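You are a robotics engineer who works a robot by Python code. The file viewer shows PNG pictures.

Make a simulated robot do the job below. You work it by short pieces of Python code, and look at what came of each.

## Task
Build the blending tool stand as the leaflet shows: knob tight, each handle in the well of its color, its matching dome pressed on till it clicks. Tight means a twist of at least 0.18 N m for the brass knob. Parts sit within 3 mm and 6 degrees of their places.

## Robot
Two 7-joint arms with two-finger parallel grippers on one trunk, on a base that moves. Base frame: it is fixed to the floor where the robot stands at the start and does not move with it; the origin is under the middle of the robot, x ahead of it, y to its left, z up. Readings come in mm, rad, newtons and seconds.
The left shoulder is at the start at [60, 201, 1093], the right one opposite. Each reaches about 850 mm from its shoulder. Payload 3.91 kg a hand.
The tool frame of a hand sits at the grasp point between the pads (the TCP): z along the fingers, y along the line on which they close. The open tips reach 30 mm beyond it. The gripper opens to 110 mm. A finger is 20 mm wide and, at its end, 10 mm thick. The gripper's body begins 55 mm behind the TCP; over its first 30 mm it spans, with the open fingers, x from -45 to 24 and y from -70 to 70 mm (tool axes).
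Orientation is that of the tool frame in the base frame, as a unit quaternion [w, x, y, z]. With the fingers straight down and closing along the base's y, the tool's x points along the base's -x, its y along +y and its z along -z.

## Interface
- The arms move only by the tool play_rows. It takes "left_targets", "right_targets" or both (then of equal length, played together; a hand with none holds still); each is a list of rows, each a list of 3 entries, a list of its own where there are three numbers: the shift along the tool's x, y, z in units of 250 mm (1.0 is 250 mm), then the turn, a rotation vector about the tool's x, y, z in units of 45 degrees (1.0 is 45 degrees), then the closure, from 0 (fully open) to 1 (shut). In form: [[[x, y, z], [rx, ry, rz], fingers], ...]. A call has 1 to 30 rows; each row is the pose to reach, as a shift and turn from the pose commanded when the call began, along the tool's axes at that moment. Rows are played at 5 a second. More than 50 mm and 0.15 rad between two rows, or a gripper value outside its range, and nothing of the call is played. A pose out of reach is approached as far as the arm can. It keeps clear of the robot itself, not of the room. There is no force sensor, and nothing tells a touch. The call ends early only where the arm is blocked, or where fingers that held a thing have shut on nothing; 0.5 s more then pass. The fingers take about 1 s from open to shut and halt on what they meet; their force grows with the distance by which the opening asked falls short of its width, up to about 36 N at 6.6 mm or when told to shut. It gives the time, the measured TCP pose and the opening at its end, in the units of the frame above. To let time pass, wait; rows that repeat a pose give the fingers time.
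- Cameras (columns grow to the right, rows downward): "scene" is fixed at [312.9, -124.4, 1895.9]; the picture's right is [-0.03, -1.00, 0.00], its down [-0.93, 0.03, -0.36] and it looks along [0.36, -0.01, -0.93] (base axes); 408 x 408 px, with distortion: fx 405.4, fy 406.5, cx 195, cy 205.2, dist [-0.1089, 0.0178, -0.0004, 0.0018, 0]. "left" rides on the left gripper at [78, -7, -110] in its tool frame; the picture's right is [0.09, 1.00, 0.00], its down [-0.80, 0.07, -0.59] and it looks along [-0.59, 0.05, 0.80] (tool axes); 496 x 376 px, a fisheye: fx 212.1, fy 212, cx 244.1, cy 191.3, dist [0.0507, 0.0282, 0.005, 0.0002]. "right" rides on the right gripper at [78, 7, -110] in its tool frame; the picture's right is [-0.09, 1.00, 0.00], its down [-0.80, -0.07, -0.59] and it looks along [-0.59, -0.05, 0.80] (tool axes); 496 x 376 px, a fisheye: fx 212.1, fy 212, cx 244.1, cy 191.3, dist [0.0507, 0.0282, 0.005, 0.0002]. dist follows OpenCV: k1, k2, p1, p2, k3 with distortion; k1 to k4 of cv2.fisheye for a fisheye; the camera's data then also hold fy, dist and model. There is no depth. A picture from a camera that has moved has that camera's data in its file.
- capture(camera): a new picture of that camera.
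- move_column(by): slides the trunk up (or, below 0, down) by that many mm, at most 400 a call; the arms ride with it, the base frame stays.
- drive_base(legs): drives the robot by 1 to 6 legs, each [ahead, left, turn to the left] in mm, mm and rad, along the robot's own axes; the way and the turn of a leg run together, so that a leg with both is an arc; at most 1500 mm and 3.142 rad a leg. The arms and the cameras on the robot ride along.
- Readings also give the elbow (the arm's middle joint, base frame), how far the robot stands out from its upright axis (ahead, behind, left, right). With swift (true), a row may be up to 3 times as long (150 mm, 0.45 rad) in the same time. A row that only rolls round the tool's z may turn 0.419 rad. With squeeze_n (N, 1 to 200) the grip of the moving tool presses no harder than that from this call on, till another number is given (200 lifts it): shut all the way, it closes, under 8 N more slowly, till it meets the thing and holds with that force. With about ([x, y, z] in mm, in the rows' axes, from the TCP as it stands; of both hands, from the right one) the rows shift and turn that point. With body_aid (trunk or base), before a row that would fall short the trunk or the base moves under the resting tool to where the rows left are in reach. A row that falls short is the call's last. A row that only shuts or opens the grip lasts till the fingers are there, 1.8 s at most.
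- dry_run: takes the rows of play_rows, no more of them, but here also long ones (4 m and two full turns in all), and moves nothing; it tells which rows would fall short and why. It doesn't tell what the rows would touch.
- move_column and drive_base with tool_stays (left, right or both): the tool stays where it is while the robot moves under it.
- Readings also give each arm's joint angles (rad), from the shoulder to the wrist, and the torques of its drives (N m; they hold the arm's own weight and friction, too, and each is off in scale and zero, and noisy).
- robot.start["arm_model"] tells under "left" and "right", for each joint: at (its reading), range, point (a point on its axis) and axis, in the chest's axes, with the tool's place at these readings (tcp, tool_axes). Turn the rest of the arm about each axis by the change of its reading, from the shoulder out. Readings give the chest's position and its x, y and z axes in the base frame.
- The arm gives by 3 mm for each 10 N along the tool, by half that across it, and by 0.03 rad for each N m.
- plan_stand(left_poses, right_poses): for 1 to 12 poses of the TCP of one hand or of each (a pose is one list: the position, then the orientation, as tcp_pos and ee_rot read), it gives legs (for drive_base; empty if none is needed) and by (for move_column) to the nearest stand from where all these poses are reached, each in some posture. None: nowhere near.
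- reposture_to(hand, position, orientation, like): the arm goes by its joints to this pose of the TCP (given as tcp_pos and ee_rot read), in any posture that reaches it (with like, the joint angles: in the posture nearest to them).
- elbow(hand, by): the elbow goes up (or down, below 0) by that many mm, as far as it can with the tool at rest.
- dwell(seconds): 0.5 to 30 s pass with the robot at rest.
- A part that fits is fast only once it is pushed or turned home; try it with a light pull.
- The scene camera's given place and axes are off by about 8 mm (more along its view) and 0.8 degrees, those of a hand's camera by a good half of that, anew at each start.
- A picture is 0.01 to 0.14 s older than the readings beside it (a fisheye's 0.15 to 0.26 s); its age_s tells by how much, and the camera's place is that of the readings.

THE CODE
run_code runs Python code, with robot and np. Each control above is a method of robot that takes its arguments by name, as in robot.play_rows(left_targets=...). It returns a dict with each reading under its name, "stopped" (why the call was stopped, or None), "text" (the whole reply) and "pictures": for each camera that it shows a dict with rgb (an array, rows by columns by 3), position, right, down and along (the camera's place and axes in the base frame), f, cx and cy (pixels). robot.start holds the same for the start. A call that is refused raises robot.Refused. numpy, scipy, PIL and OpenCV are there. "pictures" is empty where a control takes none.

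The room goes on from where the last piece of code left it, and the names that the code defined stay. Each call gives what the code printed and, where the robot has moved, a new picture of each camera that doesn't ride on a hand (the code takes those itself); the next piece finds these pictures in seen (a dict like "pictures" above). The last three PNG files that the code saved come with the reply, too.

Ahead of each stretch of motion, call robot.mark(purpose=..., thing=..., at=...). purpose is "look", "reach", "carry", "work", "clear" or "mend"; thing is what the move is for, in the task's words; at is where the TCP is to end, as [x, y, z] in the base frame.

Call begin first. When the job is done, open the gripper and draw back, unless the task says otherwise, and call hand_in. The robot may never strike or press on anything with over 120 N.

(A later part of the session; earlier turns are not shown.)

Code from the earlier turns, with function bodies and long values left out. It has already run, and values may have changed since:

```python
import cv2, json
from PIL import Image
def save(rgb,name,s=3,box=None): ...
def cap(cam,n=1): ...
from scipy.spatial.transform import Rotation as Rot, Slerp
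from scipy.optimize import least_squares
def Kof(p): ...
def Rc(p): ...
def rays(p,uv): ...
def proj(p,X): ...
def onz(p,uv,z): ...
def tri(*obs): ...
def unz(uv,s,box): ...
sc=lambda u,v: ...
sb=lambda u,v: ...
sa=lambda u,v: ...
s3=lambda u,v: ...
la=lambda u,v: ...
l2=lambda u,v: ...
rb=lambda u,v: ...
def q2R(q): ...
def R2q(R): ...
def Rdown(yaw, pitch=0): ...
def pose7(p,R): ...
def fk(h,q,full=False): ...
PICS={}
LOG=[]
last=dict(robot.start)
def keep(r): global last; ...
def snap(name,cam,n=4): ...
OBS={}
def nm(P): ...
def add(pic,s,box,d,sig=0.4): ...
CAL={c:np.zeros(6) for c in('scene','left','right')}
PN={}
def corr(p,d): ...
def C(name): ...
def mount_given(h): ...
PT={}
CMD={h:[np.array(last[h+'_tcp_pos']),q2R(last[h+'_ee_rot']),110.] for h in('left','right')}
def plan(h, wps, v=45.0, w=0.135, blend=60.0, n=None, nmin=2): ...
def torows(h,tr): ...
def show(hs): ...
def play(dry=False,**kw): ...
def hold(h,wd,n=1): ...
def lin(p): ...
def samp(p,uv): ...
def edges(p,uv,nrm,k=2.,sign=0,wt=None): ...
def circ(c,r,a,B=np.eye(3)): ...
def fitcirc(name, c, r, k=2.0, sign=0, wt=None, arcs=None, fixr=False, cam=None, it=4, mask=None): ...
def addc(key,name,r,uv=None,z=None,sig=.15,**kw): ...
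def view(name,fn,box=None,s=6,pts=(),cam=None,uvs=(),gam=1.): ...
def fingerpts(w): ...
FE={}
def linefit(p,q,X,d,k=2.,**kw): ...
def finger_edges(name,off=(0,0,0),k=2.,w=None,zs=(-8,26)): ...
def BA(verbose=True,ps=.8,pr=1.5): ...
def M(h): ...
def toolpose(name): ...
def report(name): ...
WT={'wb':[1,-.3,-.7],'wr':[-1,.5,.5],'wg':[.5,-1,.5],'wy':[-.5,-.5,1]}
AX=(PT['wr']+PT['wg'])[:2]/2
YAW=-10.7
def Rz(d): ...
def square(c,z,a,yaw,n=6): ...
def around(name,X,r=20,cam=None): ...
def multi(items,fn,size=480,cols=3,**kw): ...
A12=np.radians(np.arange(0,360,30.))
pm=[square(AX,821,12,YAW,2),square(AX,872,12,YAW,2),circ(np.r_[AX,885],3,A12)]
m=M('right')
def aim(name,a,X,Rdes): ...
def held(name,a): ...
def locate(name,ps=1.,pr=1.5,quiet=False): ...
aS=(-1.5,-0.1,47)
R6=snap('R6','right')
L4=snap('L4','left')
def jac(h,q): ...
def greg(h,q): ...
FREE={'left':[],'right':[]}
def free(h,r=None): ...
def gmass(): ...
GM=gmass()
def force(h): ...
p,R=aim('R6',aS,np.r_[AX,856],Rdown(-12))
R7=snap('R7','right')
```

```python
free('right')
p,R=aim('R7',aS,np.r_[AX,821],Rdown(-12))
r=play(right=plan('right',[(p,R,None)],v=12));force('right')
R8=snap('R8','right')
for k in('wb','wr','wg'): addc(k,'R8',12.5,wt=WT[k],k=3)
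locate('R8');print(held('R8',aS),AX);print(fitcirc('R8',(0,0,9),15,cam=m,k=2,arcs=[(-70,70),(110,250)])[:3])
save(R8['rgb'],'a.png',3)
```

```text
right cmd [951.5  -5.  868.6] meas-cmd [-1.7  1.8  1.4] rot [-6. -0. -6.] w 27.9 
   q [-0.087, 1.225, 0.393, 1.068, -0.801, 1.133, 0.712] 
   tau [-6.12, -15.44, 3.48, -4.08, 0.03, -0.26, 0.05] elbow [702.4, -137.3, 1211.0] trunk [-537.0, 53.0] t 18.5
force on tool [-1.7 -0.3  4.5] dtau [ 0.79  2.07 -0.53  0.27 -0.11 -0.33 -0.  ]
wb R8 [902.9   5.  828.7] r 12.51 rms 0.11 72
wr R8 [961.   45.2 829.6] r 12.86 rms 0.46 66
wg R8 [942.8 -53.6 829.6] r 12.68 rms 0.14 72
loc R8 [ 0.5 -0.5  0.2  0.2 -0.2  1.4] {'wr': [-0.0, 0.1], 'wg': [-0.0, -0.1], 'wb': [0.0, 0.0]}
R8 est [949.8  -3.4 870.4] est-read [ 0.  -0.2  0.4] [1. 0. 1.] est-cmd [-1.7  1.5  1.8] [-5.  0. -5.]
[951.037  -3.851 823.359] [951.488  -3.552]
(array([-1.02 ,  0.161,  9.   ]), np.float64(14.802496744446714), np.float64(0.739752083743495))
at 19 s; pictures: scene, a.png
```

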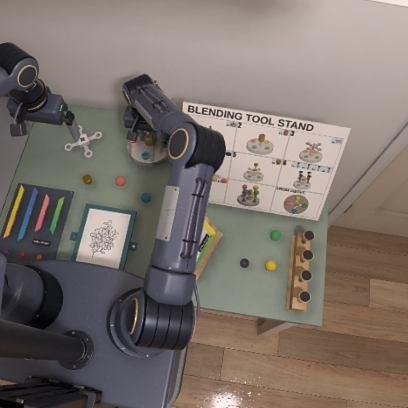

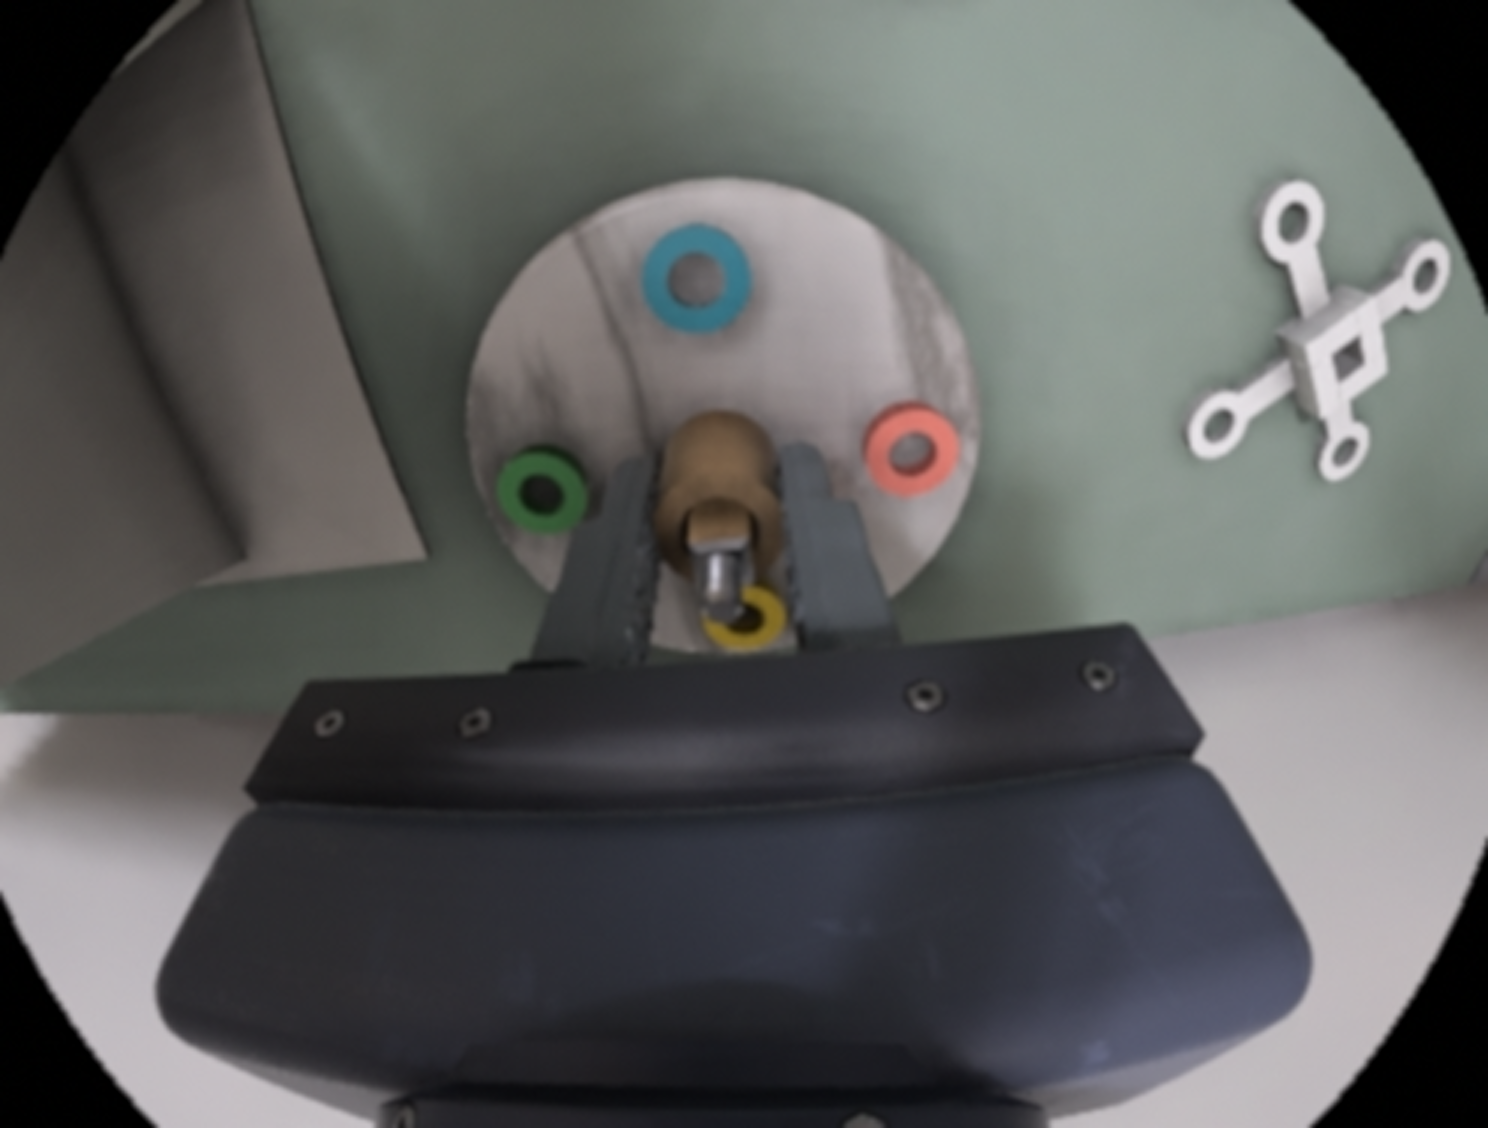

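```python
p0=CMD['right'][0].copy()
robot.mark(purpose='clear',thing='wooden spacer',at=(p0+[0,0,60]).round().tolist())
r=play(right=hold('right',46)+plan('right',[(p0+[0,0,60],None,None)],v=30)[:0]+[(p_,R_,46) for p_,R_,_ in plan('right',[(p0+[0,0,60],None,None)],v=30)])
R9=snap('R9','right');free('right')
robot.mark(purpose='reach',thing='black washer',at=[574,-273,828])
tr=plan('right',[((945,-6,1045),None,None),((620,-215,1050),Rdown(-15),None),((574,-273,960),Rdown(-15),None),((574,-273,875),Rdown(-15),None)],blend=60)
r=play(right=tr);free('right')
R10=snap('R10','right')
view('R8','a.png',(190,125,300,225),12);view('R9','b.png',(160,45,330,205),8);save(R10['rgb'],'c.png',3)
```

```text
right cmd [951.5  -5.  928.6] meas-cmd [-0.6  1.6 -0.2] rot [-4. -1.  8.] w 45.8 
   q [-0.115, 1.133, 0.412, 1.061, -0.754, 1.232, 0.682] 
   tau [-7.06, -16.8, 3.96, -4.41, 0.16, 0.08, 0.09] elbow [690.1, -139.7, 1239.6] trunk [-537.0, 53.0] t 20.5
right cmd [ 574. -273.  875.] meas-cmd [-1.9 -0.5  0.7] rot [-0. -2. -1.] w 45.8 
   q [0.696, 0.346, 0.052, 2.278, -0.791, 0.415, 0.134] 
   tau [-3.13, -9.35, 1.33, -1.88, 0.01, 0.05, 0.11] elbow [444.6, -256.6, 1366.9] trunk [-537.0, 53.0] t 24.5
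at 24 s; pictures: scene, a.png, b.png, c.png
```

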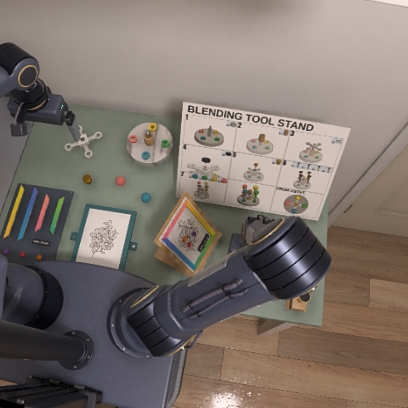

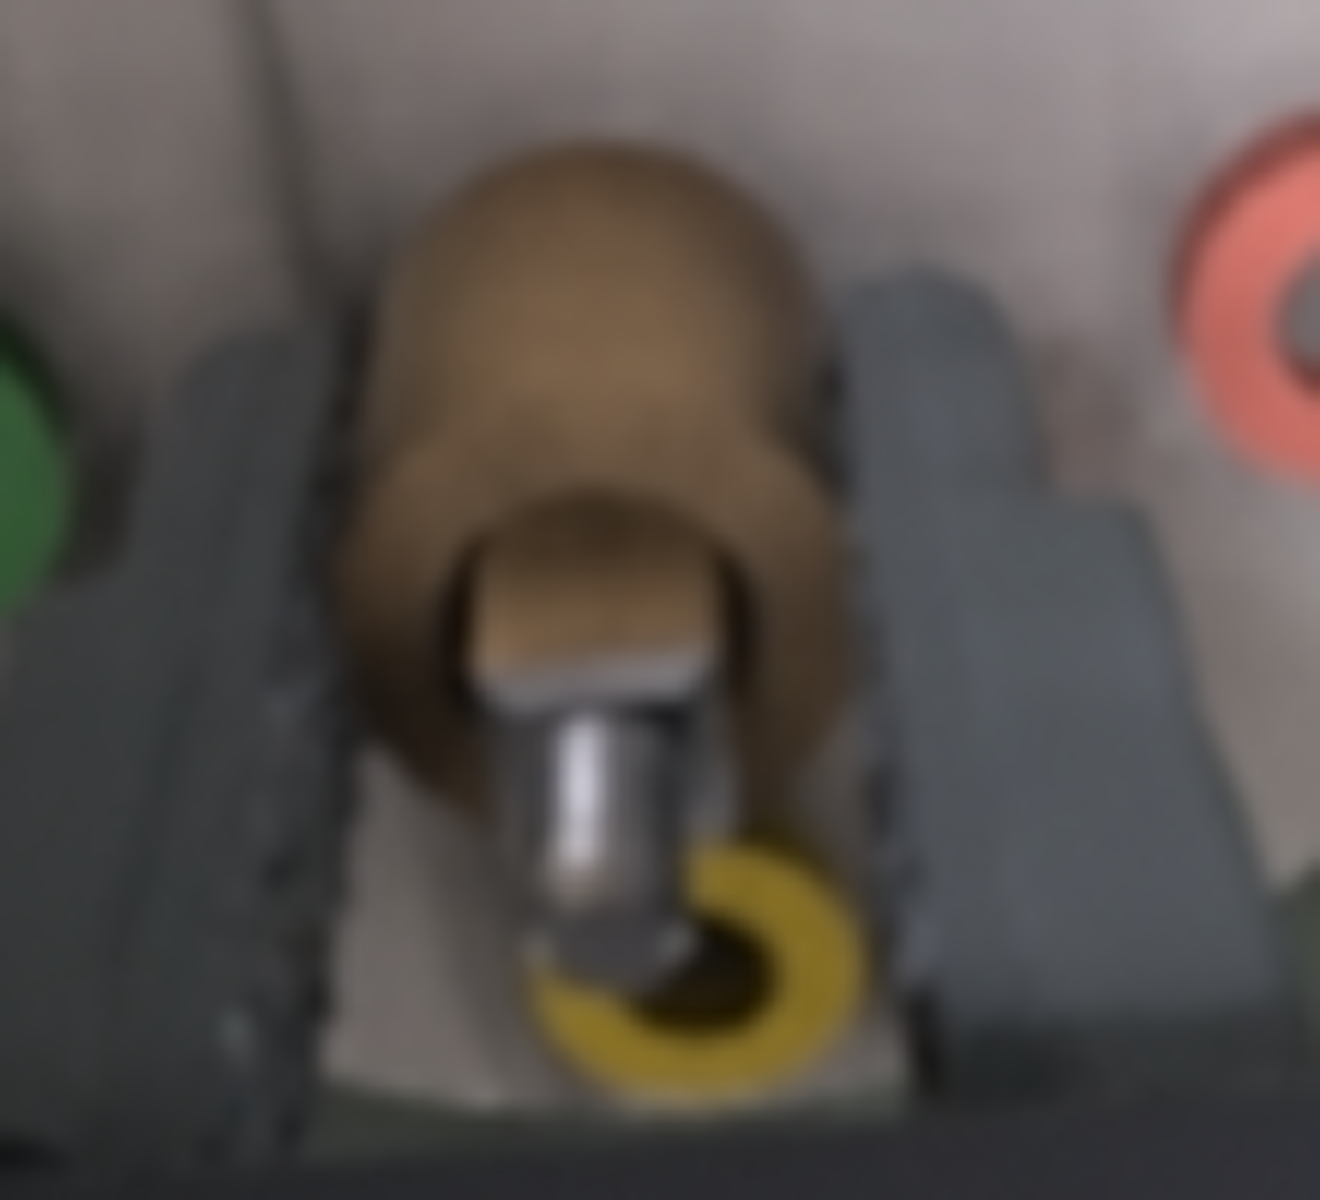

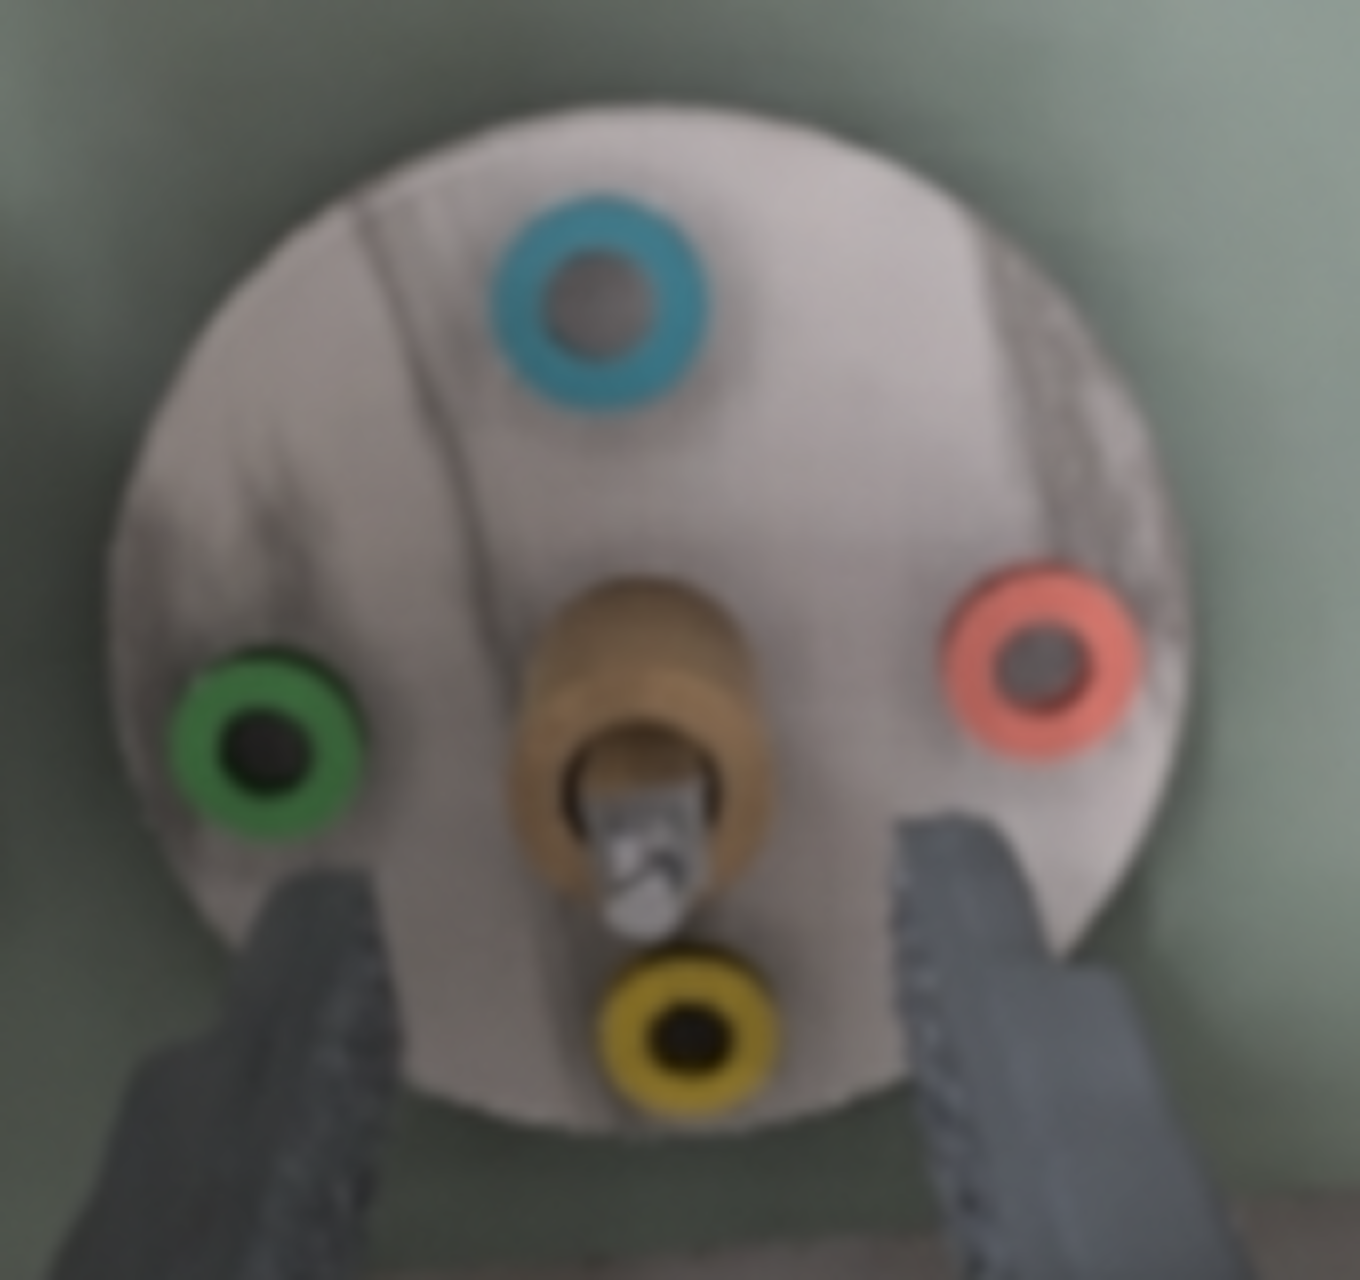

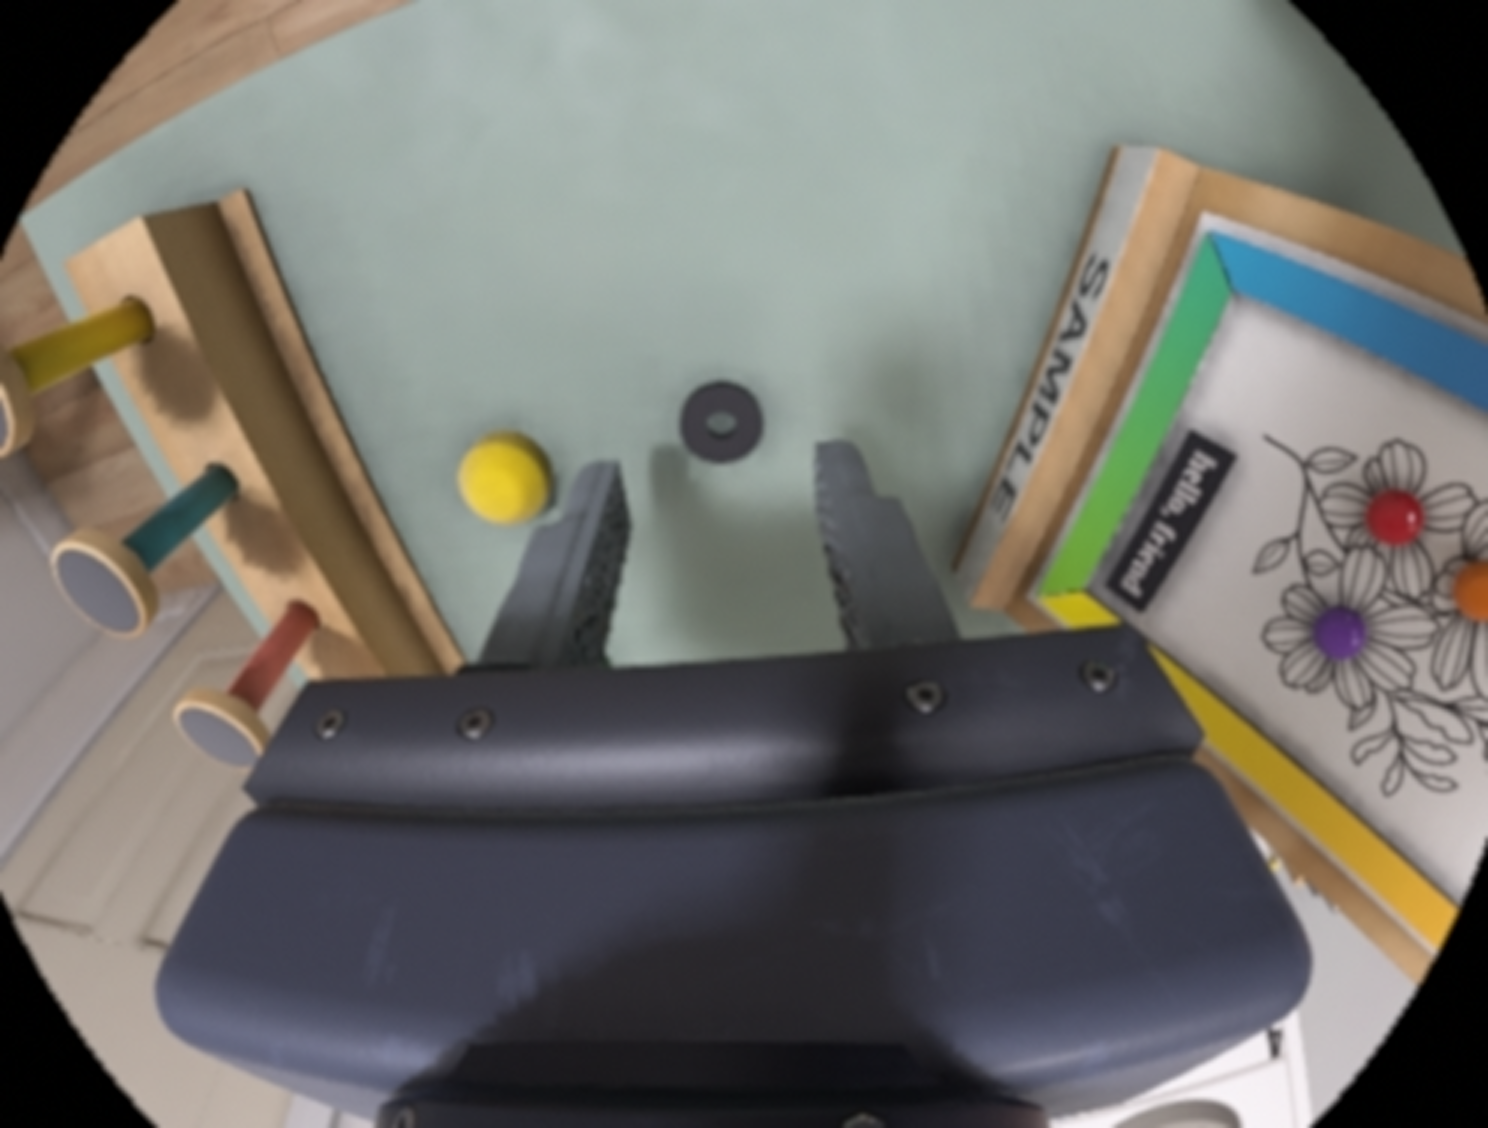

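```python
for k in('wb','wr','wg','wy'): addc(k,'R9',12.5,wt=WT[k],k=3)
locate('R9')
for k in('c1','c2','c3','c4'):
    for n_ in('R6','R7','R8','R9'): addc(k,n_,6,sign=1,k=1.5,sig=.25)
add('R8',12,(190,125),dict(stud=(607,945)),.4);add('R9',8,(160,45),dict(stud=(643,913)),.3);add('R7',3,(0,0),dict(stud=(720,521)),.3)
del OBS['stud']['S0'],OBS['stud']['R1']
add('R10',3,(0,0),dict(redpin=(1395,517,.6),purpin=(1340,633,.6),ydome=(505,477,.8),corner=(20,216,.8),yhb=(135,320,.8)),.4)
addc('bh','R10',13,sign=1,k=3,uv=unz((100,592),3,(0,0)),sig=.25);addc('rh','R10',13,sign=1,k=2,uv=unz((219,734),3,(0,0)),sig=.3)
for n_ in('S0','L0','R1','R10'): addc('washer',n_,13,sign=1,k=2.5)
finger_edges('R10',w=46,zs=(5,26))
import time;t0=time.time()
BA(['wr','wb','wg','wy','stud','cross','c1','c2','c3','c4','washer','corner','yh','bh','rh','gh','knob']);print(time.time()-t0)
cc=np.mean([PT[k] for k in('c1','c2','c3','c4')],0);AX=np.mean([PT[k] for k in('wr','wb','wg','wy')],0)[:2]
def yawof(ks):
    c=np.mean([PT[k] for k in ks],0);z=sum(((PT[k]-c)[0]+1j*(PT[k]-c)[1])**4 for k in ks);return np.degrees(np.angle(z))/4
yc=yawof(('c1','c2','c3','c4'));YAW=yawof(('wr','wb','wg','wy'));print(cc,yc,AX,YAW)
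tr=plan('left',[((955,205,990),Rdown(yc-5),60),(np.r_[cc[:2],885],Rdown(yc),46)],blend=80)
play(left=plan('left',[((955,205,990),Rdown(yc-5),60),(np.r_[cc[:2],835],Rdown(yc),46),(np.r_[cc[:2],960],None,None),(np.r_[AX,960],Rdown(YAW),None),(np.r_[AX,895],None,None)]),dry=True)
```

```text
wb R9 [902.7   5.3 828.7] r 12.6 rms 0.05 72
wr R9 [961.5  46.1 829.6] r 13.04 rms 0.19 72
wg R9 [943.1 -54.1 829.6] r 12.86 rms 0.15 72
wy R9 [1002.9  -13.7  828.7] r 12.9 rms 0.2 72
loc R9 [ 0.2 -1.7  3.1  0.8 -0.1  0.5] {'wy': [0.1, -0.3], 'wr': [-0.1, 0.2], 'wg': [-0.1, -0.0], 'wb': [0.0, 0.0]}
R9 est [950.5  -3.1 925.3] est-read [-0.4  0.3 -3.1] [-0.  3. -3.] est-cmd [-1.   1.8 -3.3] [-5.  2.  5.]
c1 R6 [1018.6  227.8  802.9] r 6.03 rms 0.05 72
c1 R7 [1018.5  227.5  802.9] r 6.08 rms 0.04 72
c1 R8 [1018.5  227.3  802.9] r 6.16 rms 0.09 72
c1 R9 [1018.5  227.7  802.9] r 6.03 rms 0.08 72
c2 R6 [992.9 162.  803.2] r 6.05 rms 0.07 72
c2 R7 [992.8 161.9 803.2] r 6.15 rms 0.05 72
c2 R8 [992.8 161.5 803.2] r 6.25 rms 0.08 72
c2 R9 [992.7 161.9 803.2] r 6.1 rms 0.07 72
c3 R6 [927.4 187.8 803. ] r 6.16 rms 0.07 72
c3 R7 [927.3 187.6 803. ] r 6.24 rms 0.04 72
c3 R8 [927.4 187.3 803. ] r 6.24 rms 0.05 72
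c3 R9 [927.3 187.8 803. ] r 6.16 rms 0.06 72
c4 R6 [953.  253.7 802.8] r 6.08 rms 0.04 72
c4 R7 [952.9 253.4 802.8] r 6.12 rms 0.05 72
c4 R8 [953.  253.1 802.8] r 6.11 rms 0.05 72
c4 R9 [953.  253.7 802.8] r 6.1 rms 0.05 72
bh R10 [ 516.6 -421.3  890.2] r 13.24 rms 0.14 72
rh R10 [ 570.6 -431.2  890.4] r 13.01 rms 0.16 65
washer S0 [ 574.3 -273.1  800.9] r 13.15 rms 0.12 72
washer L0 [ 574.2 -273.2  800.9] r 13.44 rms 0.31 72
washer R1 [ 574.4 -273.5  800.9] r 13.28 rms 0.22 72
washer R10 [ 574.1 -273.9  800.9] r 13.48 rms 0.36 72
L0 rms 0.24 [0.1 0.3 0.2 0.5 0.4 0.6] []
L1 rms 0.16 [-0.5  0.4 -0.4 -0.9 -1.2  0.7] []
R0 rms 0.2 [ 0.6 -0.5 -0.4  0.4  1.3  0.7] []
R1 rms 0.19 [-0.3 -0.5 -0.7 -0.2  0.7 -0.3] []
R10 rms 0.25 [ 0.3 -0.2  1.1  0.3  0.8 -0.3] []
R2 rms 0.23 [-0.2  1.2  1.3 -0.6 -0.6 -0.6] []
R4 rms 0.13 [-0.  -0.1 -1.   0.5 -1.  -1.1] []
R5 rms 0.23 [-0.6  0.3 -0.2  0.4 -0.1 -1.9] []
R6 rms 0.02 [ 0.8 -0.   0.1 -0.1  0.3 -0.1] []
R7 rms 0.03 [ 0.7  0.4  0.2 -0.4  0.3  0.9] []
R8 rms 0.05 [-0.1 -0.2 -0.6  0.5  0.3  0.4] []
R9 rms 0.06 [-0.2 -1.5  2.3  0.1 -0.9 -0.3] []
S0 rms 0.14  []
fingers left 89 0.23
fingers right 165 0.36
scene [-0.6 -3.2 -6.5  7.8  3.5 -8.6] sd [2.4 2.7 1.1 2.4 2.1 1. ]
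left [-1.3  1.1 -3.7  6.1 -0.9  7.5] sd [0.3 0.5 0.5 2.1 1.7 0.9]
right [2.3 1.3 2.3 3.3 4.8 7. ] sd [0.2 0.4 0.4 1.9 1.4 0.7]
FB [-0.445  0.143 -0.296 -0.568] [array([  80.484,   -7.733, -112.911]), array([  73.116,    9.127, -108.394])]
wr [960.8  45.3 830.2]; wb [902.9   5.3 829.3]; wg [942.4 -53.  830.4]; wy [1000.5  -13.2  830.7]; stud [952.9  -4.1 886.4]; cross [972.1 207.  814.7]; c1 [1018.8  227.3  803.4]; c2 [993.2 161.7 803.4]; c3 [927.6 187.3 803.3]; c4 [953.2 253.2 803.3]; washer [ 574.5 -273.4  801.3]; corner [ 398.3 -470.1  797.9]; yh [ 464.4 -407.3  890.9]; bh [ 517.4 -417.2  890.9]; rh [ 570.5 -427.2  891. ]; gh [ 623.3 -437.2  891.1]; knob [833.5 179.9 820.5]; 
2.3426883220672607
[973.165 207.367 803.345] 23.627647702453945 [951.645  -3.901] -10.66862707386145
dry 18 every row is in reach
at 24 s; pictures: scene
```

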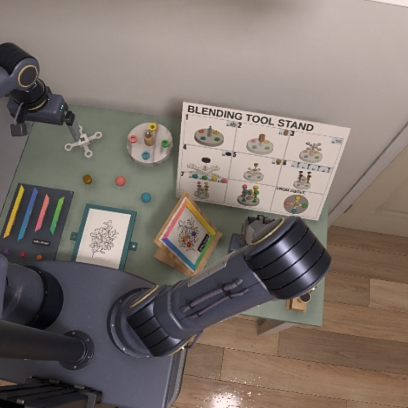

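```python
def snap(name,cam,n=5):
    ps=[robot.capture(camera=cam)['pictures'][cam] for i in range(n+1)]
    b=[cv2.GaussianBlur(q['rgb'].astype(np.float32),(0,0),1.) for q in ps]
    print(name,'frame diffs',[round(float(np.percentile(np.abs(x-b[-1]),99.9)),1) for x in b[:-1]],[q['age_s'] for q in ps])
    ps=ps[1:]
    p=dict(ps[-1]); p['rgbf']=np.mean([q['rgb'].astype(np.float32) for q in ps],0); p['rgb']=np.clip(p['rgbf']+.5,0,255).astype(np.uint8)
    p['cam']=cam
    if cam!='scene':
        p['tcp']=np.array(last[cam+'_tcp_pos']);p['R']=q2R(last[cam+'_ee_rot']);p['w']=last[cam+'_gripper_width'];p['q']=last[cam+'_joint angles']
        p['cmd']=(CMD[cam][0].copy(),CMD[cam][1].copy())
    PICS[name]=p; return p
MGF={h:mount_given(h) for h in('left','right')}
_mg=mount_given
def mount_given(h): return MGF[h]
robot.mark(purpose='reach',thing='white cross (handle holder)',at=[973,207,837])
r=play(left=tr);free('left')
L5=snap('L5','left');R11=snap('R11','right')
for k in('c1','c2','c3','c4'): addc(k,'L5',6,sign=1,k=3,sig=.15)
save(L5['rgb'],'a.png',3);view('L5','b.png',(170,80,330,200),8)
print(R11['position'],R10['position']);print(fitcirc('R11',PT['washer'],13,sign=1,k=3)[:3]);PNs=PN.pop('R10');print(fitcirc('R10',PT['washer'],13,sign=1,k=3)[:3]);PN['R10']=PNs
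```

```text
left cmd [973.2 207.4 885. ] meas-cmd [-0.1 -0.5  2.4] rot [-3.  4. -2.] w 47.1 
   q [-0.15, 0.965, -0.183, 1.318, -0.25, 0.899, 0.81] 
   tau [-7.02, -23.52, 0.18, -4.04, -0.06, -0.03, -0.06] elbow [745.5, 306.2, 1287.4] trunk [-537.0, 53.0] t 27.2
L5 frame diffs [4.0, 12.6, 3.2, 10.4, 5.4] [0.25, 0.25, 0.25, 0.25, 0.25, 0.25]
R11 frame diffs [3.4, 1.5, 9.4, 5.3, 14.6] [0.237, 0.237, 0.237, 0.237, 0.237, 0.237]
c1 L5 [1020.7  230.4  803.4] r 6.36 rms 0.12 72
c2 L5 [995.  164.5 803.4] r 6.46 rms 0.13 72
c3 L5 [929.2 190.2 803.3] r 6.4 rms 0.09 72
c4 L5 [954.9 256.2 803.3] r 6.44 rms 0.1 72
[ 502.2 -245.7  984.5] [ 500.1 -246.6  985.8]
(array([ 575.53 , -273.16 ,  801.265]), np.float64(13.320389626839823), np.float64(0.3135119328032398))
(array([ 574.432, -273.769,  801.265]), np.float64(13.442853331343612), np.float64(0.3564865684612617))
at 27 s; pictures: scene, a.png, b.png
```

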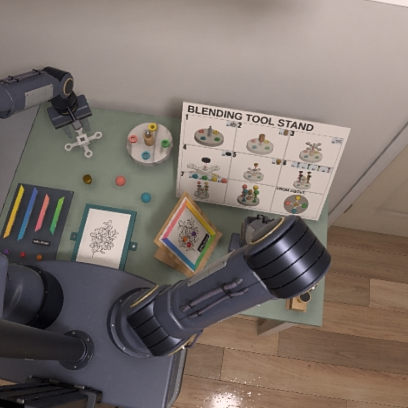

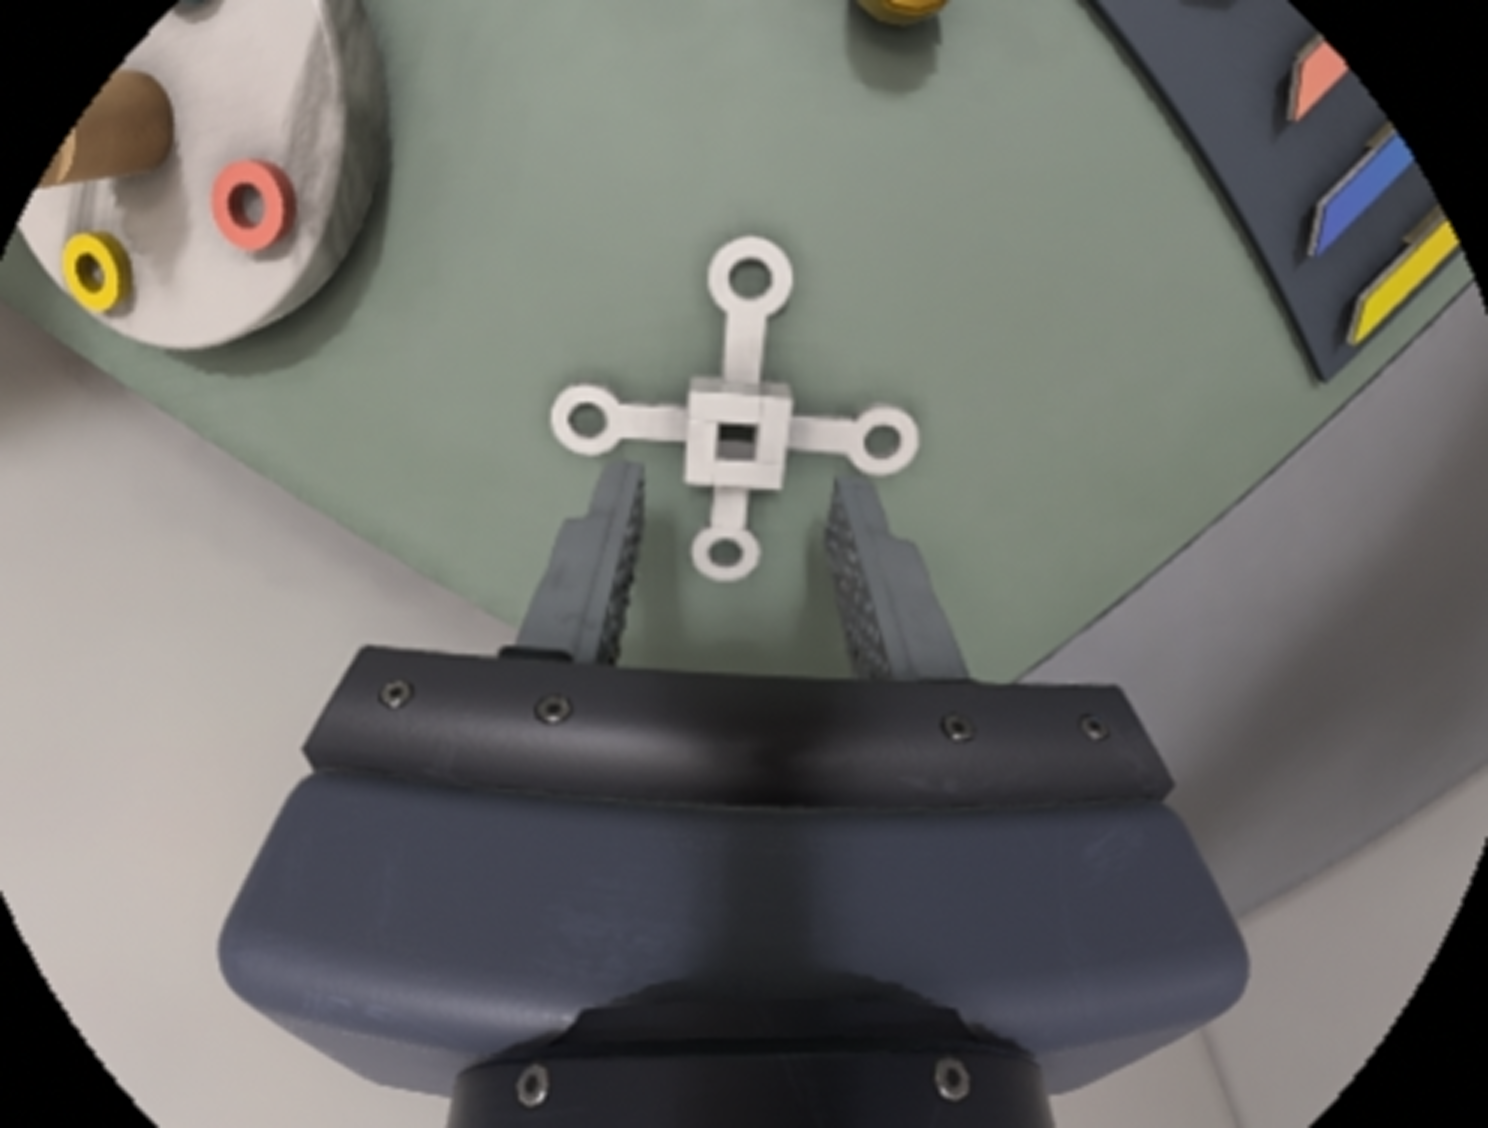

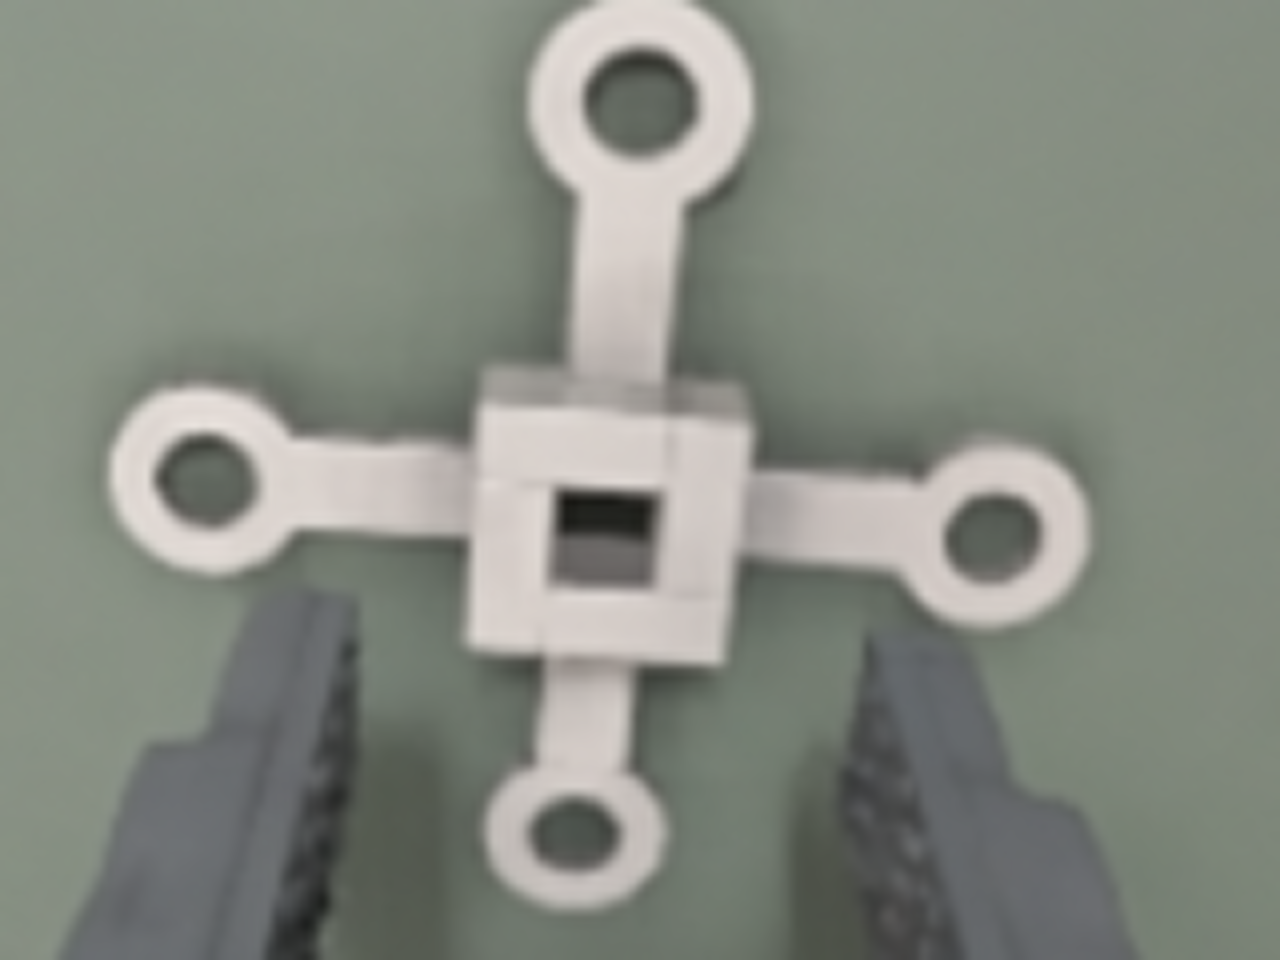

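```python
locate('L5')
for k in('wr','wy'): addc(k,'L5',12.5,wt=WT[k],k=3,sig=.25)
finger_edges('L5',w=46.5,zs=(0,26))
add('L5',8,(170,80),dict(h1=(477,402),h2=(753,421),h3=(724,665),h4=(466,647),cross=(606,539)),.3)
BA(['wr','wb','wg','wy','stud','cross','c1','c2','c3','c4','washer','corner','knob']);report('L5')
view('R8','a.png',(390,55,490,165),10,gam=1.3);view('R6','b.png',(365,50,455,150),10,gam=1.3)
```

```text
loc L5 [-1.6 -2.4 -1.   0.9 -0.5 -0. ] {'c1': [-0.1, -0.1], 'c2': [-0.0, -0.0], 'c3': [-0.0, 0.0], 'c4': [0.1, -0.0]}
L5 est [971.5 206.  887.1] est-read [-1.6 -0.9 -0.3] [-0.  2.  2.] est-cmd [-1.7 -1.3  2.1] [-3.  5.  1.]
wr L5 [961.2  45.  830.2] r 12.61 rms 0.24 70
wy L5 [1000.9  -13.   830.7] r 12.43 rms 0.12 72
L0 rms 0.24 [0.1 0.  0.4 1.  0.6 0.9] []
L1 rms 0.16 [-0.3  0.1 -0.1 -0.4 -0.8  0.9] []
L5 rms 0.09 [-0.8 -2.5 -0.1  0.3 -0.9  0.9] []
R0 rms 0.2 [ 0.5 -0.3 -0.4  0.1  1.4  0.8] []
R1 rms 0.19 [-0.3 -0.3 -0.7 -0.5  0.6 -0.2] []
R10 rms 0.25 [ 0.3 -0.1  0.9  0.2  0.8 -0.3] []
R2 rms 0.23 [-0.3  1.4  1.2 -0.7 -0.7 -0.6] []
R4 rms 0.15 [ 0.1  0.1 -1.3  0.3 -0.9 -1. ] []
R5 rms 0.24 [-0.4  0.5 -0.5  0.3  0.1 -1.8] []
R6 rms 0.03 [ 1.1  0.1 -0.  -0.1  0.5 -0.1] []
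R7 rms 0.03 [ 1.   0.6  0.  -0.4  0.5  0.9] []
R8 rms 0.05 [ 0.2 -0.  -0.7  0.5  0.5  0.3] []
R9 rms 0.06 [ 0.1 -1.3  2.1  0.  -0.7 -0.4] []
S0 rms 0.14  []
fingers left 123 0.33
fingers right 165 0.34
scene [ 0.1 -3.4 -8.   7.8  2.7 -8.9] sd [2.4 2.7 1.1 2.3 2.  1. ]
left [-1.5  1.5 -5.7  5.2  0.1  7. ] sd [0.3 0.5 0.5 2.  1.6 0.8]
right [2.2 1.7 1.4 4.1 5.4 6.7] sd [0.2 0.5 0.4 1.8 1.3 0.7]
FB [-0.82   0.437 -1.137 -0.972] [array([  81.22 ,   -8.024, -114.763]), array([  73.338,    9.067, -109.334])]
wr [960.6  45.8 831.2]; wb [902.6   5.7 830.3]; wg [942.3 -52.6 831.5]; wy [1000.7  -12.9  831.1]; stud [952.7  -3.7 887.6]; cross [972.4 208.  815.4]; c1 [1018.6  228.1  804.3]; c2 [992.9 162.3 804.3]; c3 [927.2 188.  804.4]; c4 [952.8 253.8 804.4]; washer [ 574.3 -273.2  802.3]; corner [ 398.1 -470.   798.9]; knob [833.1 180.4 821.7]; 
L5 est [971.5 207.  886.3] est-read [-1.6  0.1 -1.1] [0. 2. 1.] est-cmd [-1.7 -0.4  1.3] [-3.  5. -0.]
at 27 s; pictures: a.png, b.png
```

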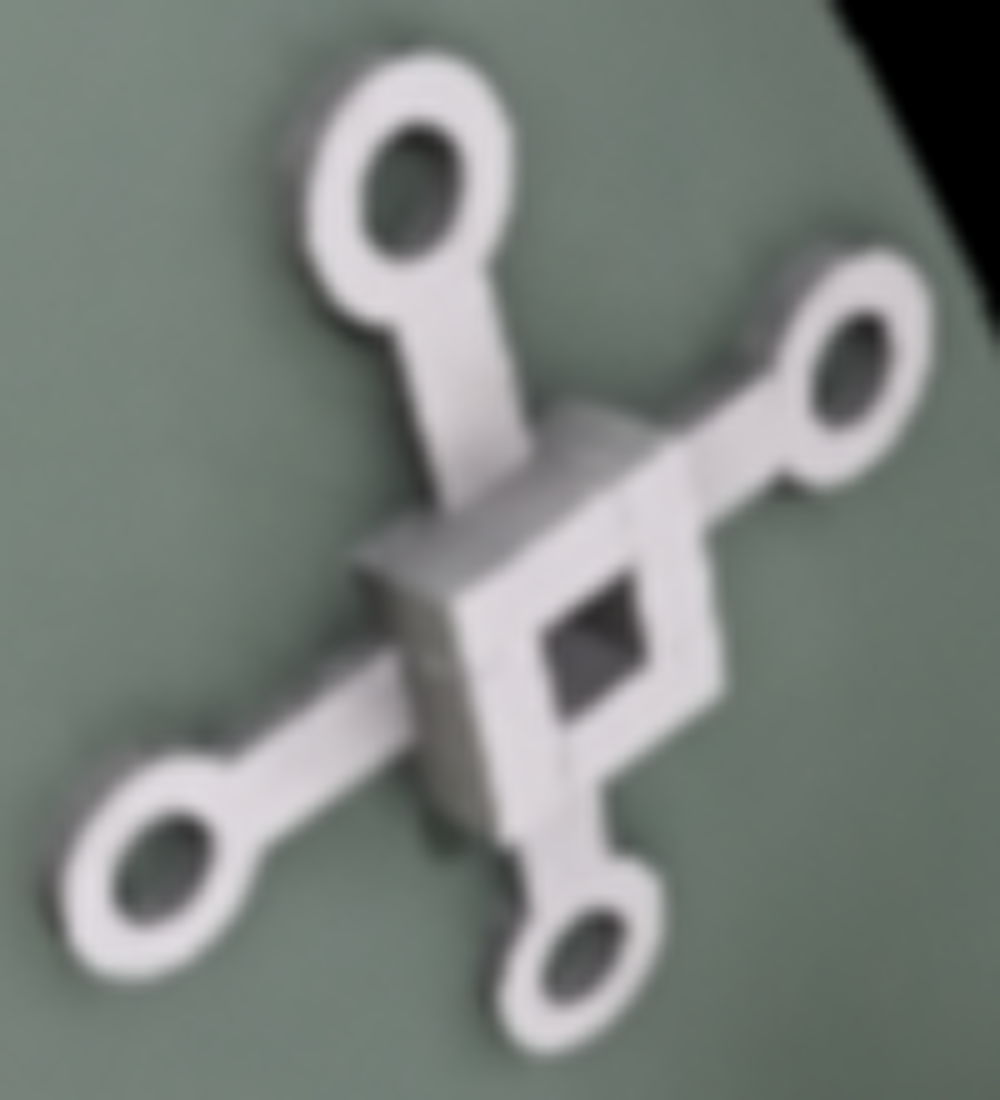

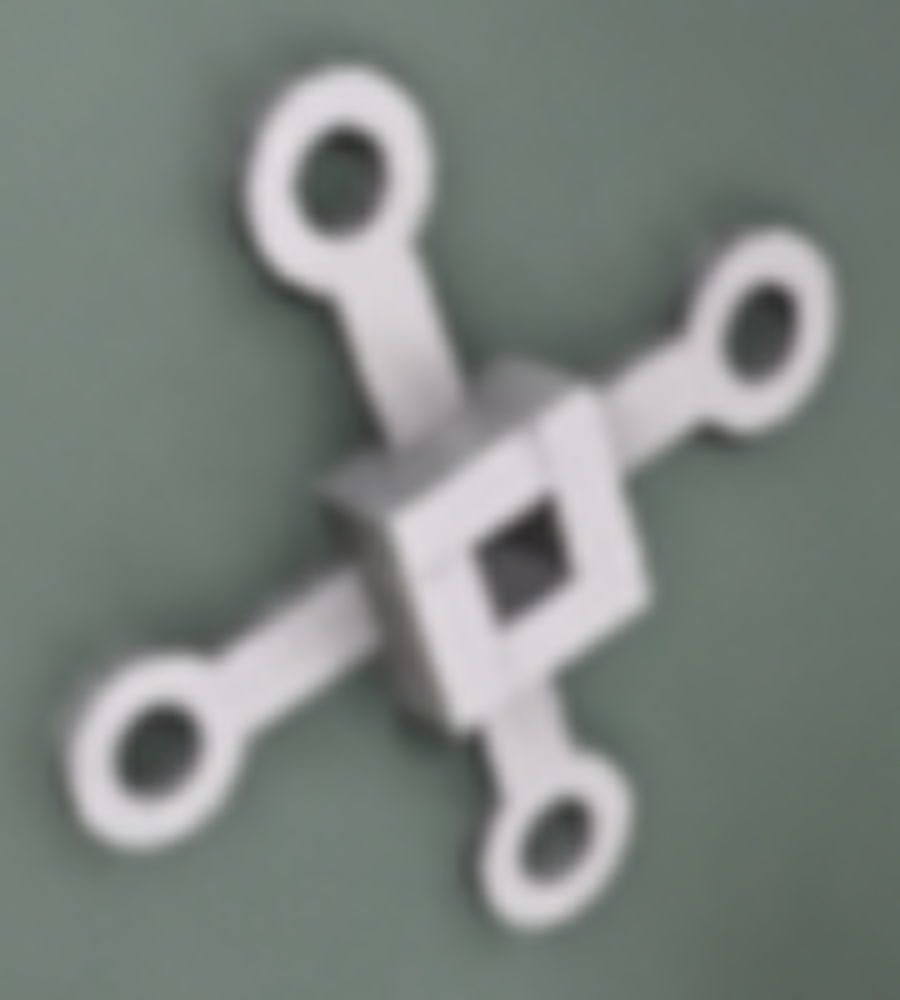

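```python
del FE['L5'],FE['R2'],FE['R10'];finger_edges('R11',w=45.8,zs=(5,26))
add('R8',10,(390,55),dict(h1=(455,600),h2=(686,433),h3=(727,686),h4=(503,850),cross=(597,645),hb1=(352,555,.6),hb2=(575,400,.6)),.35)
add('R6',10,(365,50),dict(h1=(390,515),h2=(587,384),h3=(653,597),h4=(457,733),cross=(524,561),hb1=(316,490,.6),hb2=(503,360,.6)),.35)
add('L5',8,(170,80),dict(hb1=(484,368,.6),hb2=(746,384,.6)))
BA(['wr','wb','wg','wy','stud','cross','c1','c2','c3','c4','h1','h2','h3','h4','hb1','hb2','washer','corner','knob'])
for n_ in('L5','R2','R4','R5','R6','R7','R8','R9','R10'): report(n_)
print(onz(C('L5'),unz([(554,485),(665,491),(657,591),(549,585)],8,(170,80)),PT['cross'][2]))
```

```text
L0 rms 0.24 [0.2 0.2 0.2 0.7 0.6 0.4] []
L1 rms 0.16 [-0.2  0.4 -0.5 -0.8 -0.7  0.5] []
L5 rms 0.14 [-1.2 -2.4 -0.6  0.4 -1.1  0.4] []
R0 rms 0.2 [ 0.6 -0.5 -0.4  0.4  1.5  0.7] []
R1 rms 0.2 [-0.3 -0.4 -0.8 -0.2  0.7 -0.3] []
R10 rms 0.25 [ 0.3 -0.1  1.1  0.3  0.8 -0.3] []
R2 rms 0.23 [-0.2  1.3  1.3 -0.7 -0.6 -0.5] []
R4 rms 0.14 [ 0.2 -0.1 -1.1  0.4 -0.8 -0.9] []
R5 rms 0.24 [-0.4  0.5 -0.3  0.4  0.1 -1.8] []
R6 rms 0.17 [ 1.   0.1  0.1 -0.1  0.5 -0.2] []
R7 rms 0.03 [ 1.   0.6  0.2 -0.4  0.4  0.9] []
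R8 rms 0.11 [ 0.1 -0.  -0.5  0.4  0.4  0.4] []
R9 rms 0.06 [ 0.1 -1.4  2.3  0.1 -0.7 -0.3] []
S0 rms 0.14  []
fingers left 89 0.23
fingers right 124 0.38
scene [-0.8 -2.6 -6.9  8.3  3.6 -8.9] sd [2.4 2.7 1.1 2.3 2.1 1. ]
left [-1.2  0.9 -3.9  5.5 -1.4  7.4] sd [0.3 0.5 0.5 2.  1.7 0.8]
right [2.3 1.1 2.2 2.8 4.4 6.5] sd [0.2 0.4 0.4 1.8 1.4 0.8]
FB [-0.278  0.261 -0.29  -0.532] [array([  80.716,   -7.656, -112.887]), array([  73.349,    9.195, -108.376])]
wr [960.9  45.6 830.1]; wb [902.9   5.5 829.2]; wg [942.5 -52.9 830.5]; wy [1001.   -13.1  830. ]; stud [952.9  -3.9 886.5]; cross [972.9 207.8 813.9]; c1 [1018.9  227.7  803.1]; c2 [993.3 162.  803.1]; c3 [927.6 187.7 803.1]; c4 [953.2 253.4 803.1]; h1 [964.4 186.6 814.4]; h2 [952.  215.6 814. ]; h3 [981.  228.9 814. ]; h4 [994.2 199.6 813.6]; hb1 [965.1 187.1 799. ]; hb2 [952.7 216.3 798.3]; washer [ 574.5 -273.4  801.3]; corner [ 398.3 -470.1  798.1]; knob [833.5 180.2 820.4]; 
L5 est [971.6 206.5 886.8] est-read [-1.5 -0.4 -0.6] [-0.  1.  2.] est-cmd [-1.6 -0.9  1.8] [-3.  5.  0.]
R2 est [ 473.9 -297.2  904.9] est-read [ 2.2 -0.2 -0.5] [ 0. -3. -1.] est-cmd [-0.1 -0.2 -0.1] [1. 1. 4.]
R4 est [ 867.7  -33.9 1052. ] est-read [-0.4 -0.6 -0.1] [-2.  0.  1.] est-cmd [-2.3  1.1  2. ] [-4.  3. -2.]
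R5 est [ 947.9   -1.9 1000.5] est-read [1.2 0.6 0.3] [ 0.  2. -0.] est-cmd [-0.1  2.1  0.5] [-2.  4. -3.]
R6 est [949.3  -4.1 923.4] est-read [-0.7  0.5  0.9] [-2.  0.  1.] est-cmd [-1.2  1.3 -0.5] [-4. -1.  3.]
R7 est [949.9  -3.2 904. ] est-read [-0.1  1.2 -0.8] [1. 1. 1.] est-cmd [-1.5  1.6 -0.1] [-5. -5. -0.]
R8 est [949.8  -3.8 871.1] est-read [-0.  -0.6  1.1] [1. 0. 2.] est-cmd [-1.7  1.2  2.5] [-5. -0. -4.]
R9 est [950.2  -3.3 926.2] est-read [-0.7  0.1 -2.2] [-2.  2. -2.] est-cmd [-1.2  1.7 -2.4] [-6.  2.  6.]
R10 est [ 572.3 -272.7  875.4] est-read [ 0.2  0.8 -0.3] [2. 0. 1.] est-cmd [-1.7  0.3  0.4] [ 2. -2.  0.]
[[969.855 199.227 813.915]
 [964.38  211.04  813.915]
 [976.233 216.594 813.915]
 [981.683 204.712 813.915]]
at 27 s; pictures: none, as the robot has not moved
```

```python
cc=np.mean([PT[k] for k in('c1','c2','c3','c4')],0);AX=np.mean([PT[k] for k in('wr','wb','wg','wy')],0)[:2];yc=yawof(('c1','c2','c3','c4'));YAW=yawof(('wr','wb','wg','wy'))
p,R=aim('L5',(0,0,30),np.r_[cc[:2],805.8],Rdown(yc));print(p)
tr=plan('left',[(p,R,42)],v=22);tr+=[(p,R,0)]
r=play(left=tr,squeeze_n=25);force('left')
L6=snap('L6','left');save(L6['rgb'],'a.png',3)
def cross_in_hand(name,z0=32):
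    m=M('left');U=[];P0=np.array([[50,0,0],[0,50,0],[0,-50,0.]])*1.0;rr=np.mean([np.linalg.norm(PT[k]-cc) for k in('c1','c2','c3','c4')]);P0*=rr/50
    for X in P0:
        c,r_,rms,e=fitcirc(name,X+[0,0,z0],6.4,sign=1,cam=m,k=3);U.append(proj(m,c)[0]);print(c,round(r_,2),round(rms,2))
    U=np.array(U)
    s=least_squares(lambda x:np.r_[(proj(m,Rot.from_rotvec(x[3:]/1e3).apply(P0)+x[:3])-U).ravel()/.1,x[3:5]/5],[0,0,z0,0,0,0]);print('cross in hand',s.x.round(2),s.fun.round(1));return s.x
xh=cross_in_hand('L6')
```

```text
[974.845 208.619 834.03 ]
left cmd [974.8 208.6 834. ] meas-cmd [-2.   0.6  2.4] rot [-2. -1. -2.] w 31.3 
   q [-0.12, 1.063, -0.194, 1.309, -0.255, 0.798, 0.812] 
   tau [-7.26, -23.12, 0.16, -3.78, -0.03, -0.05, -0.05] elbow [763.3, 295.7, 1260.3] trunk [-537.0, 53.0] t 29.8
force on tool [-0.3  0.4  1. ] dtau [-0.1   0.84  0.11 -0.15  0.04 -0.01  0.01]
L6 frame diffs [22.8, 13.3, 12.9, 23.5, 8.4] [0.242, 0.242, 0.242, 0.242, 0.242, 0.242]
[49.479  0.335 32.   ] 6.49 0.21
[-0.196 49.862 32.   ] 6.4 0.1
[ -0.071 -49.413  32.   ] 6.39 0.13
cross in hand [-0.51  0.28 32.66  0.79  0.55  1.79] [-0.  -0.1 -0.1  0.1  0.1  0.   0.2  0.1]
at 30 s; pictures: scene, a.png
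```

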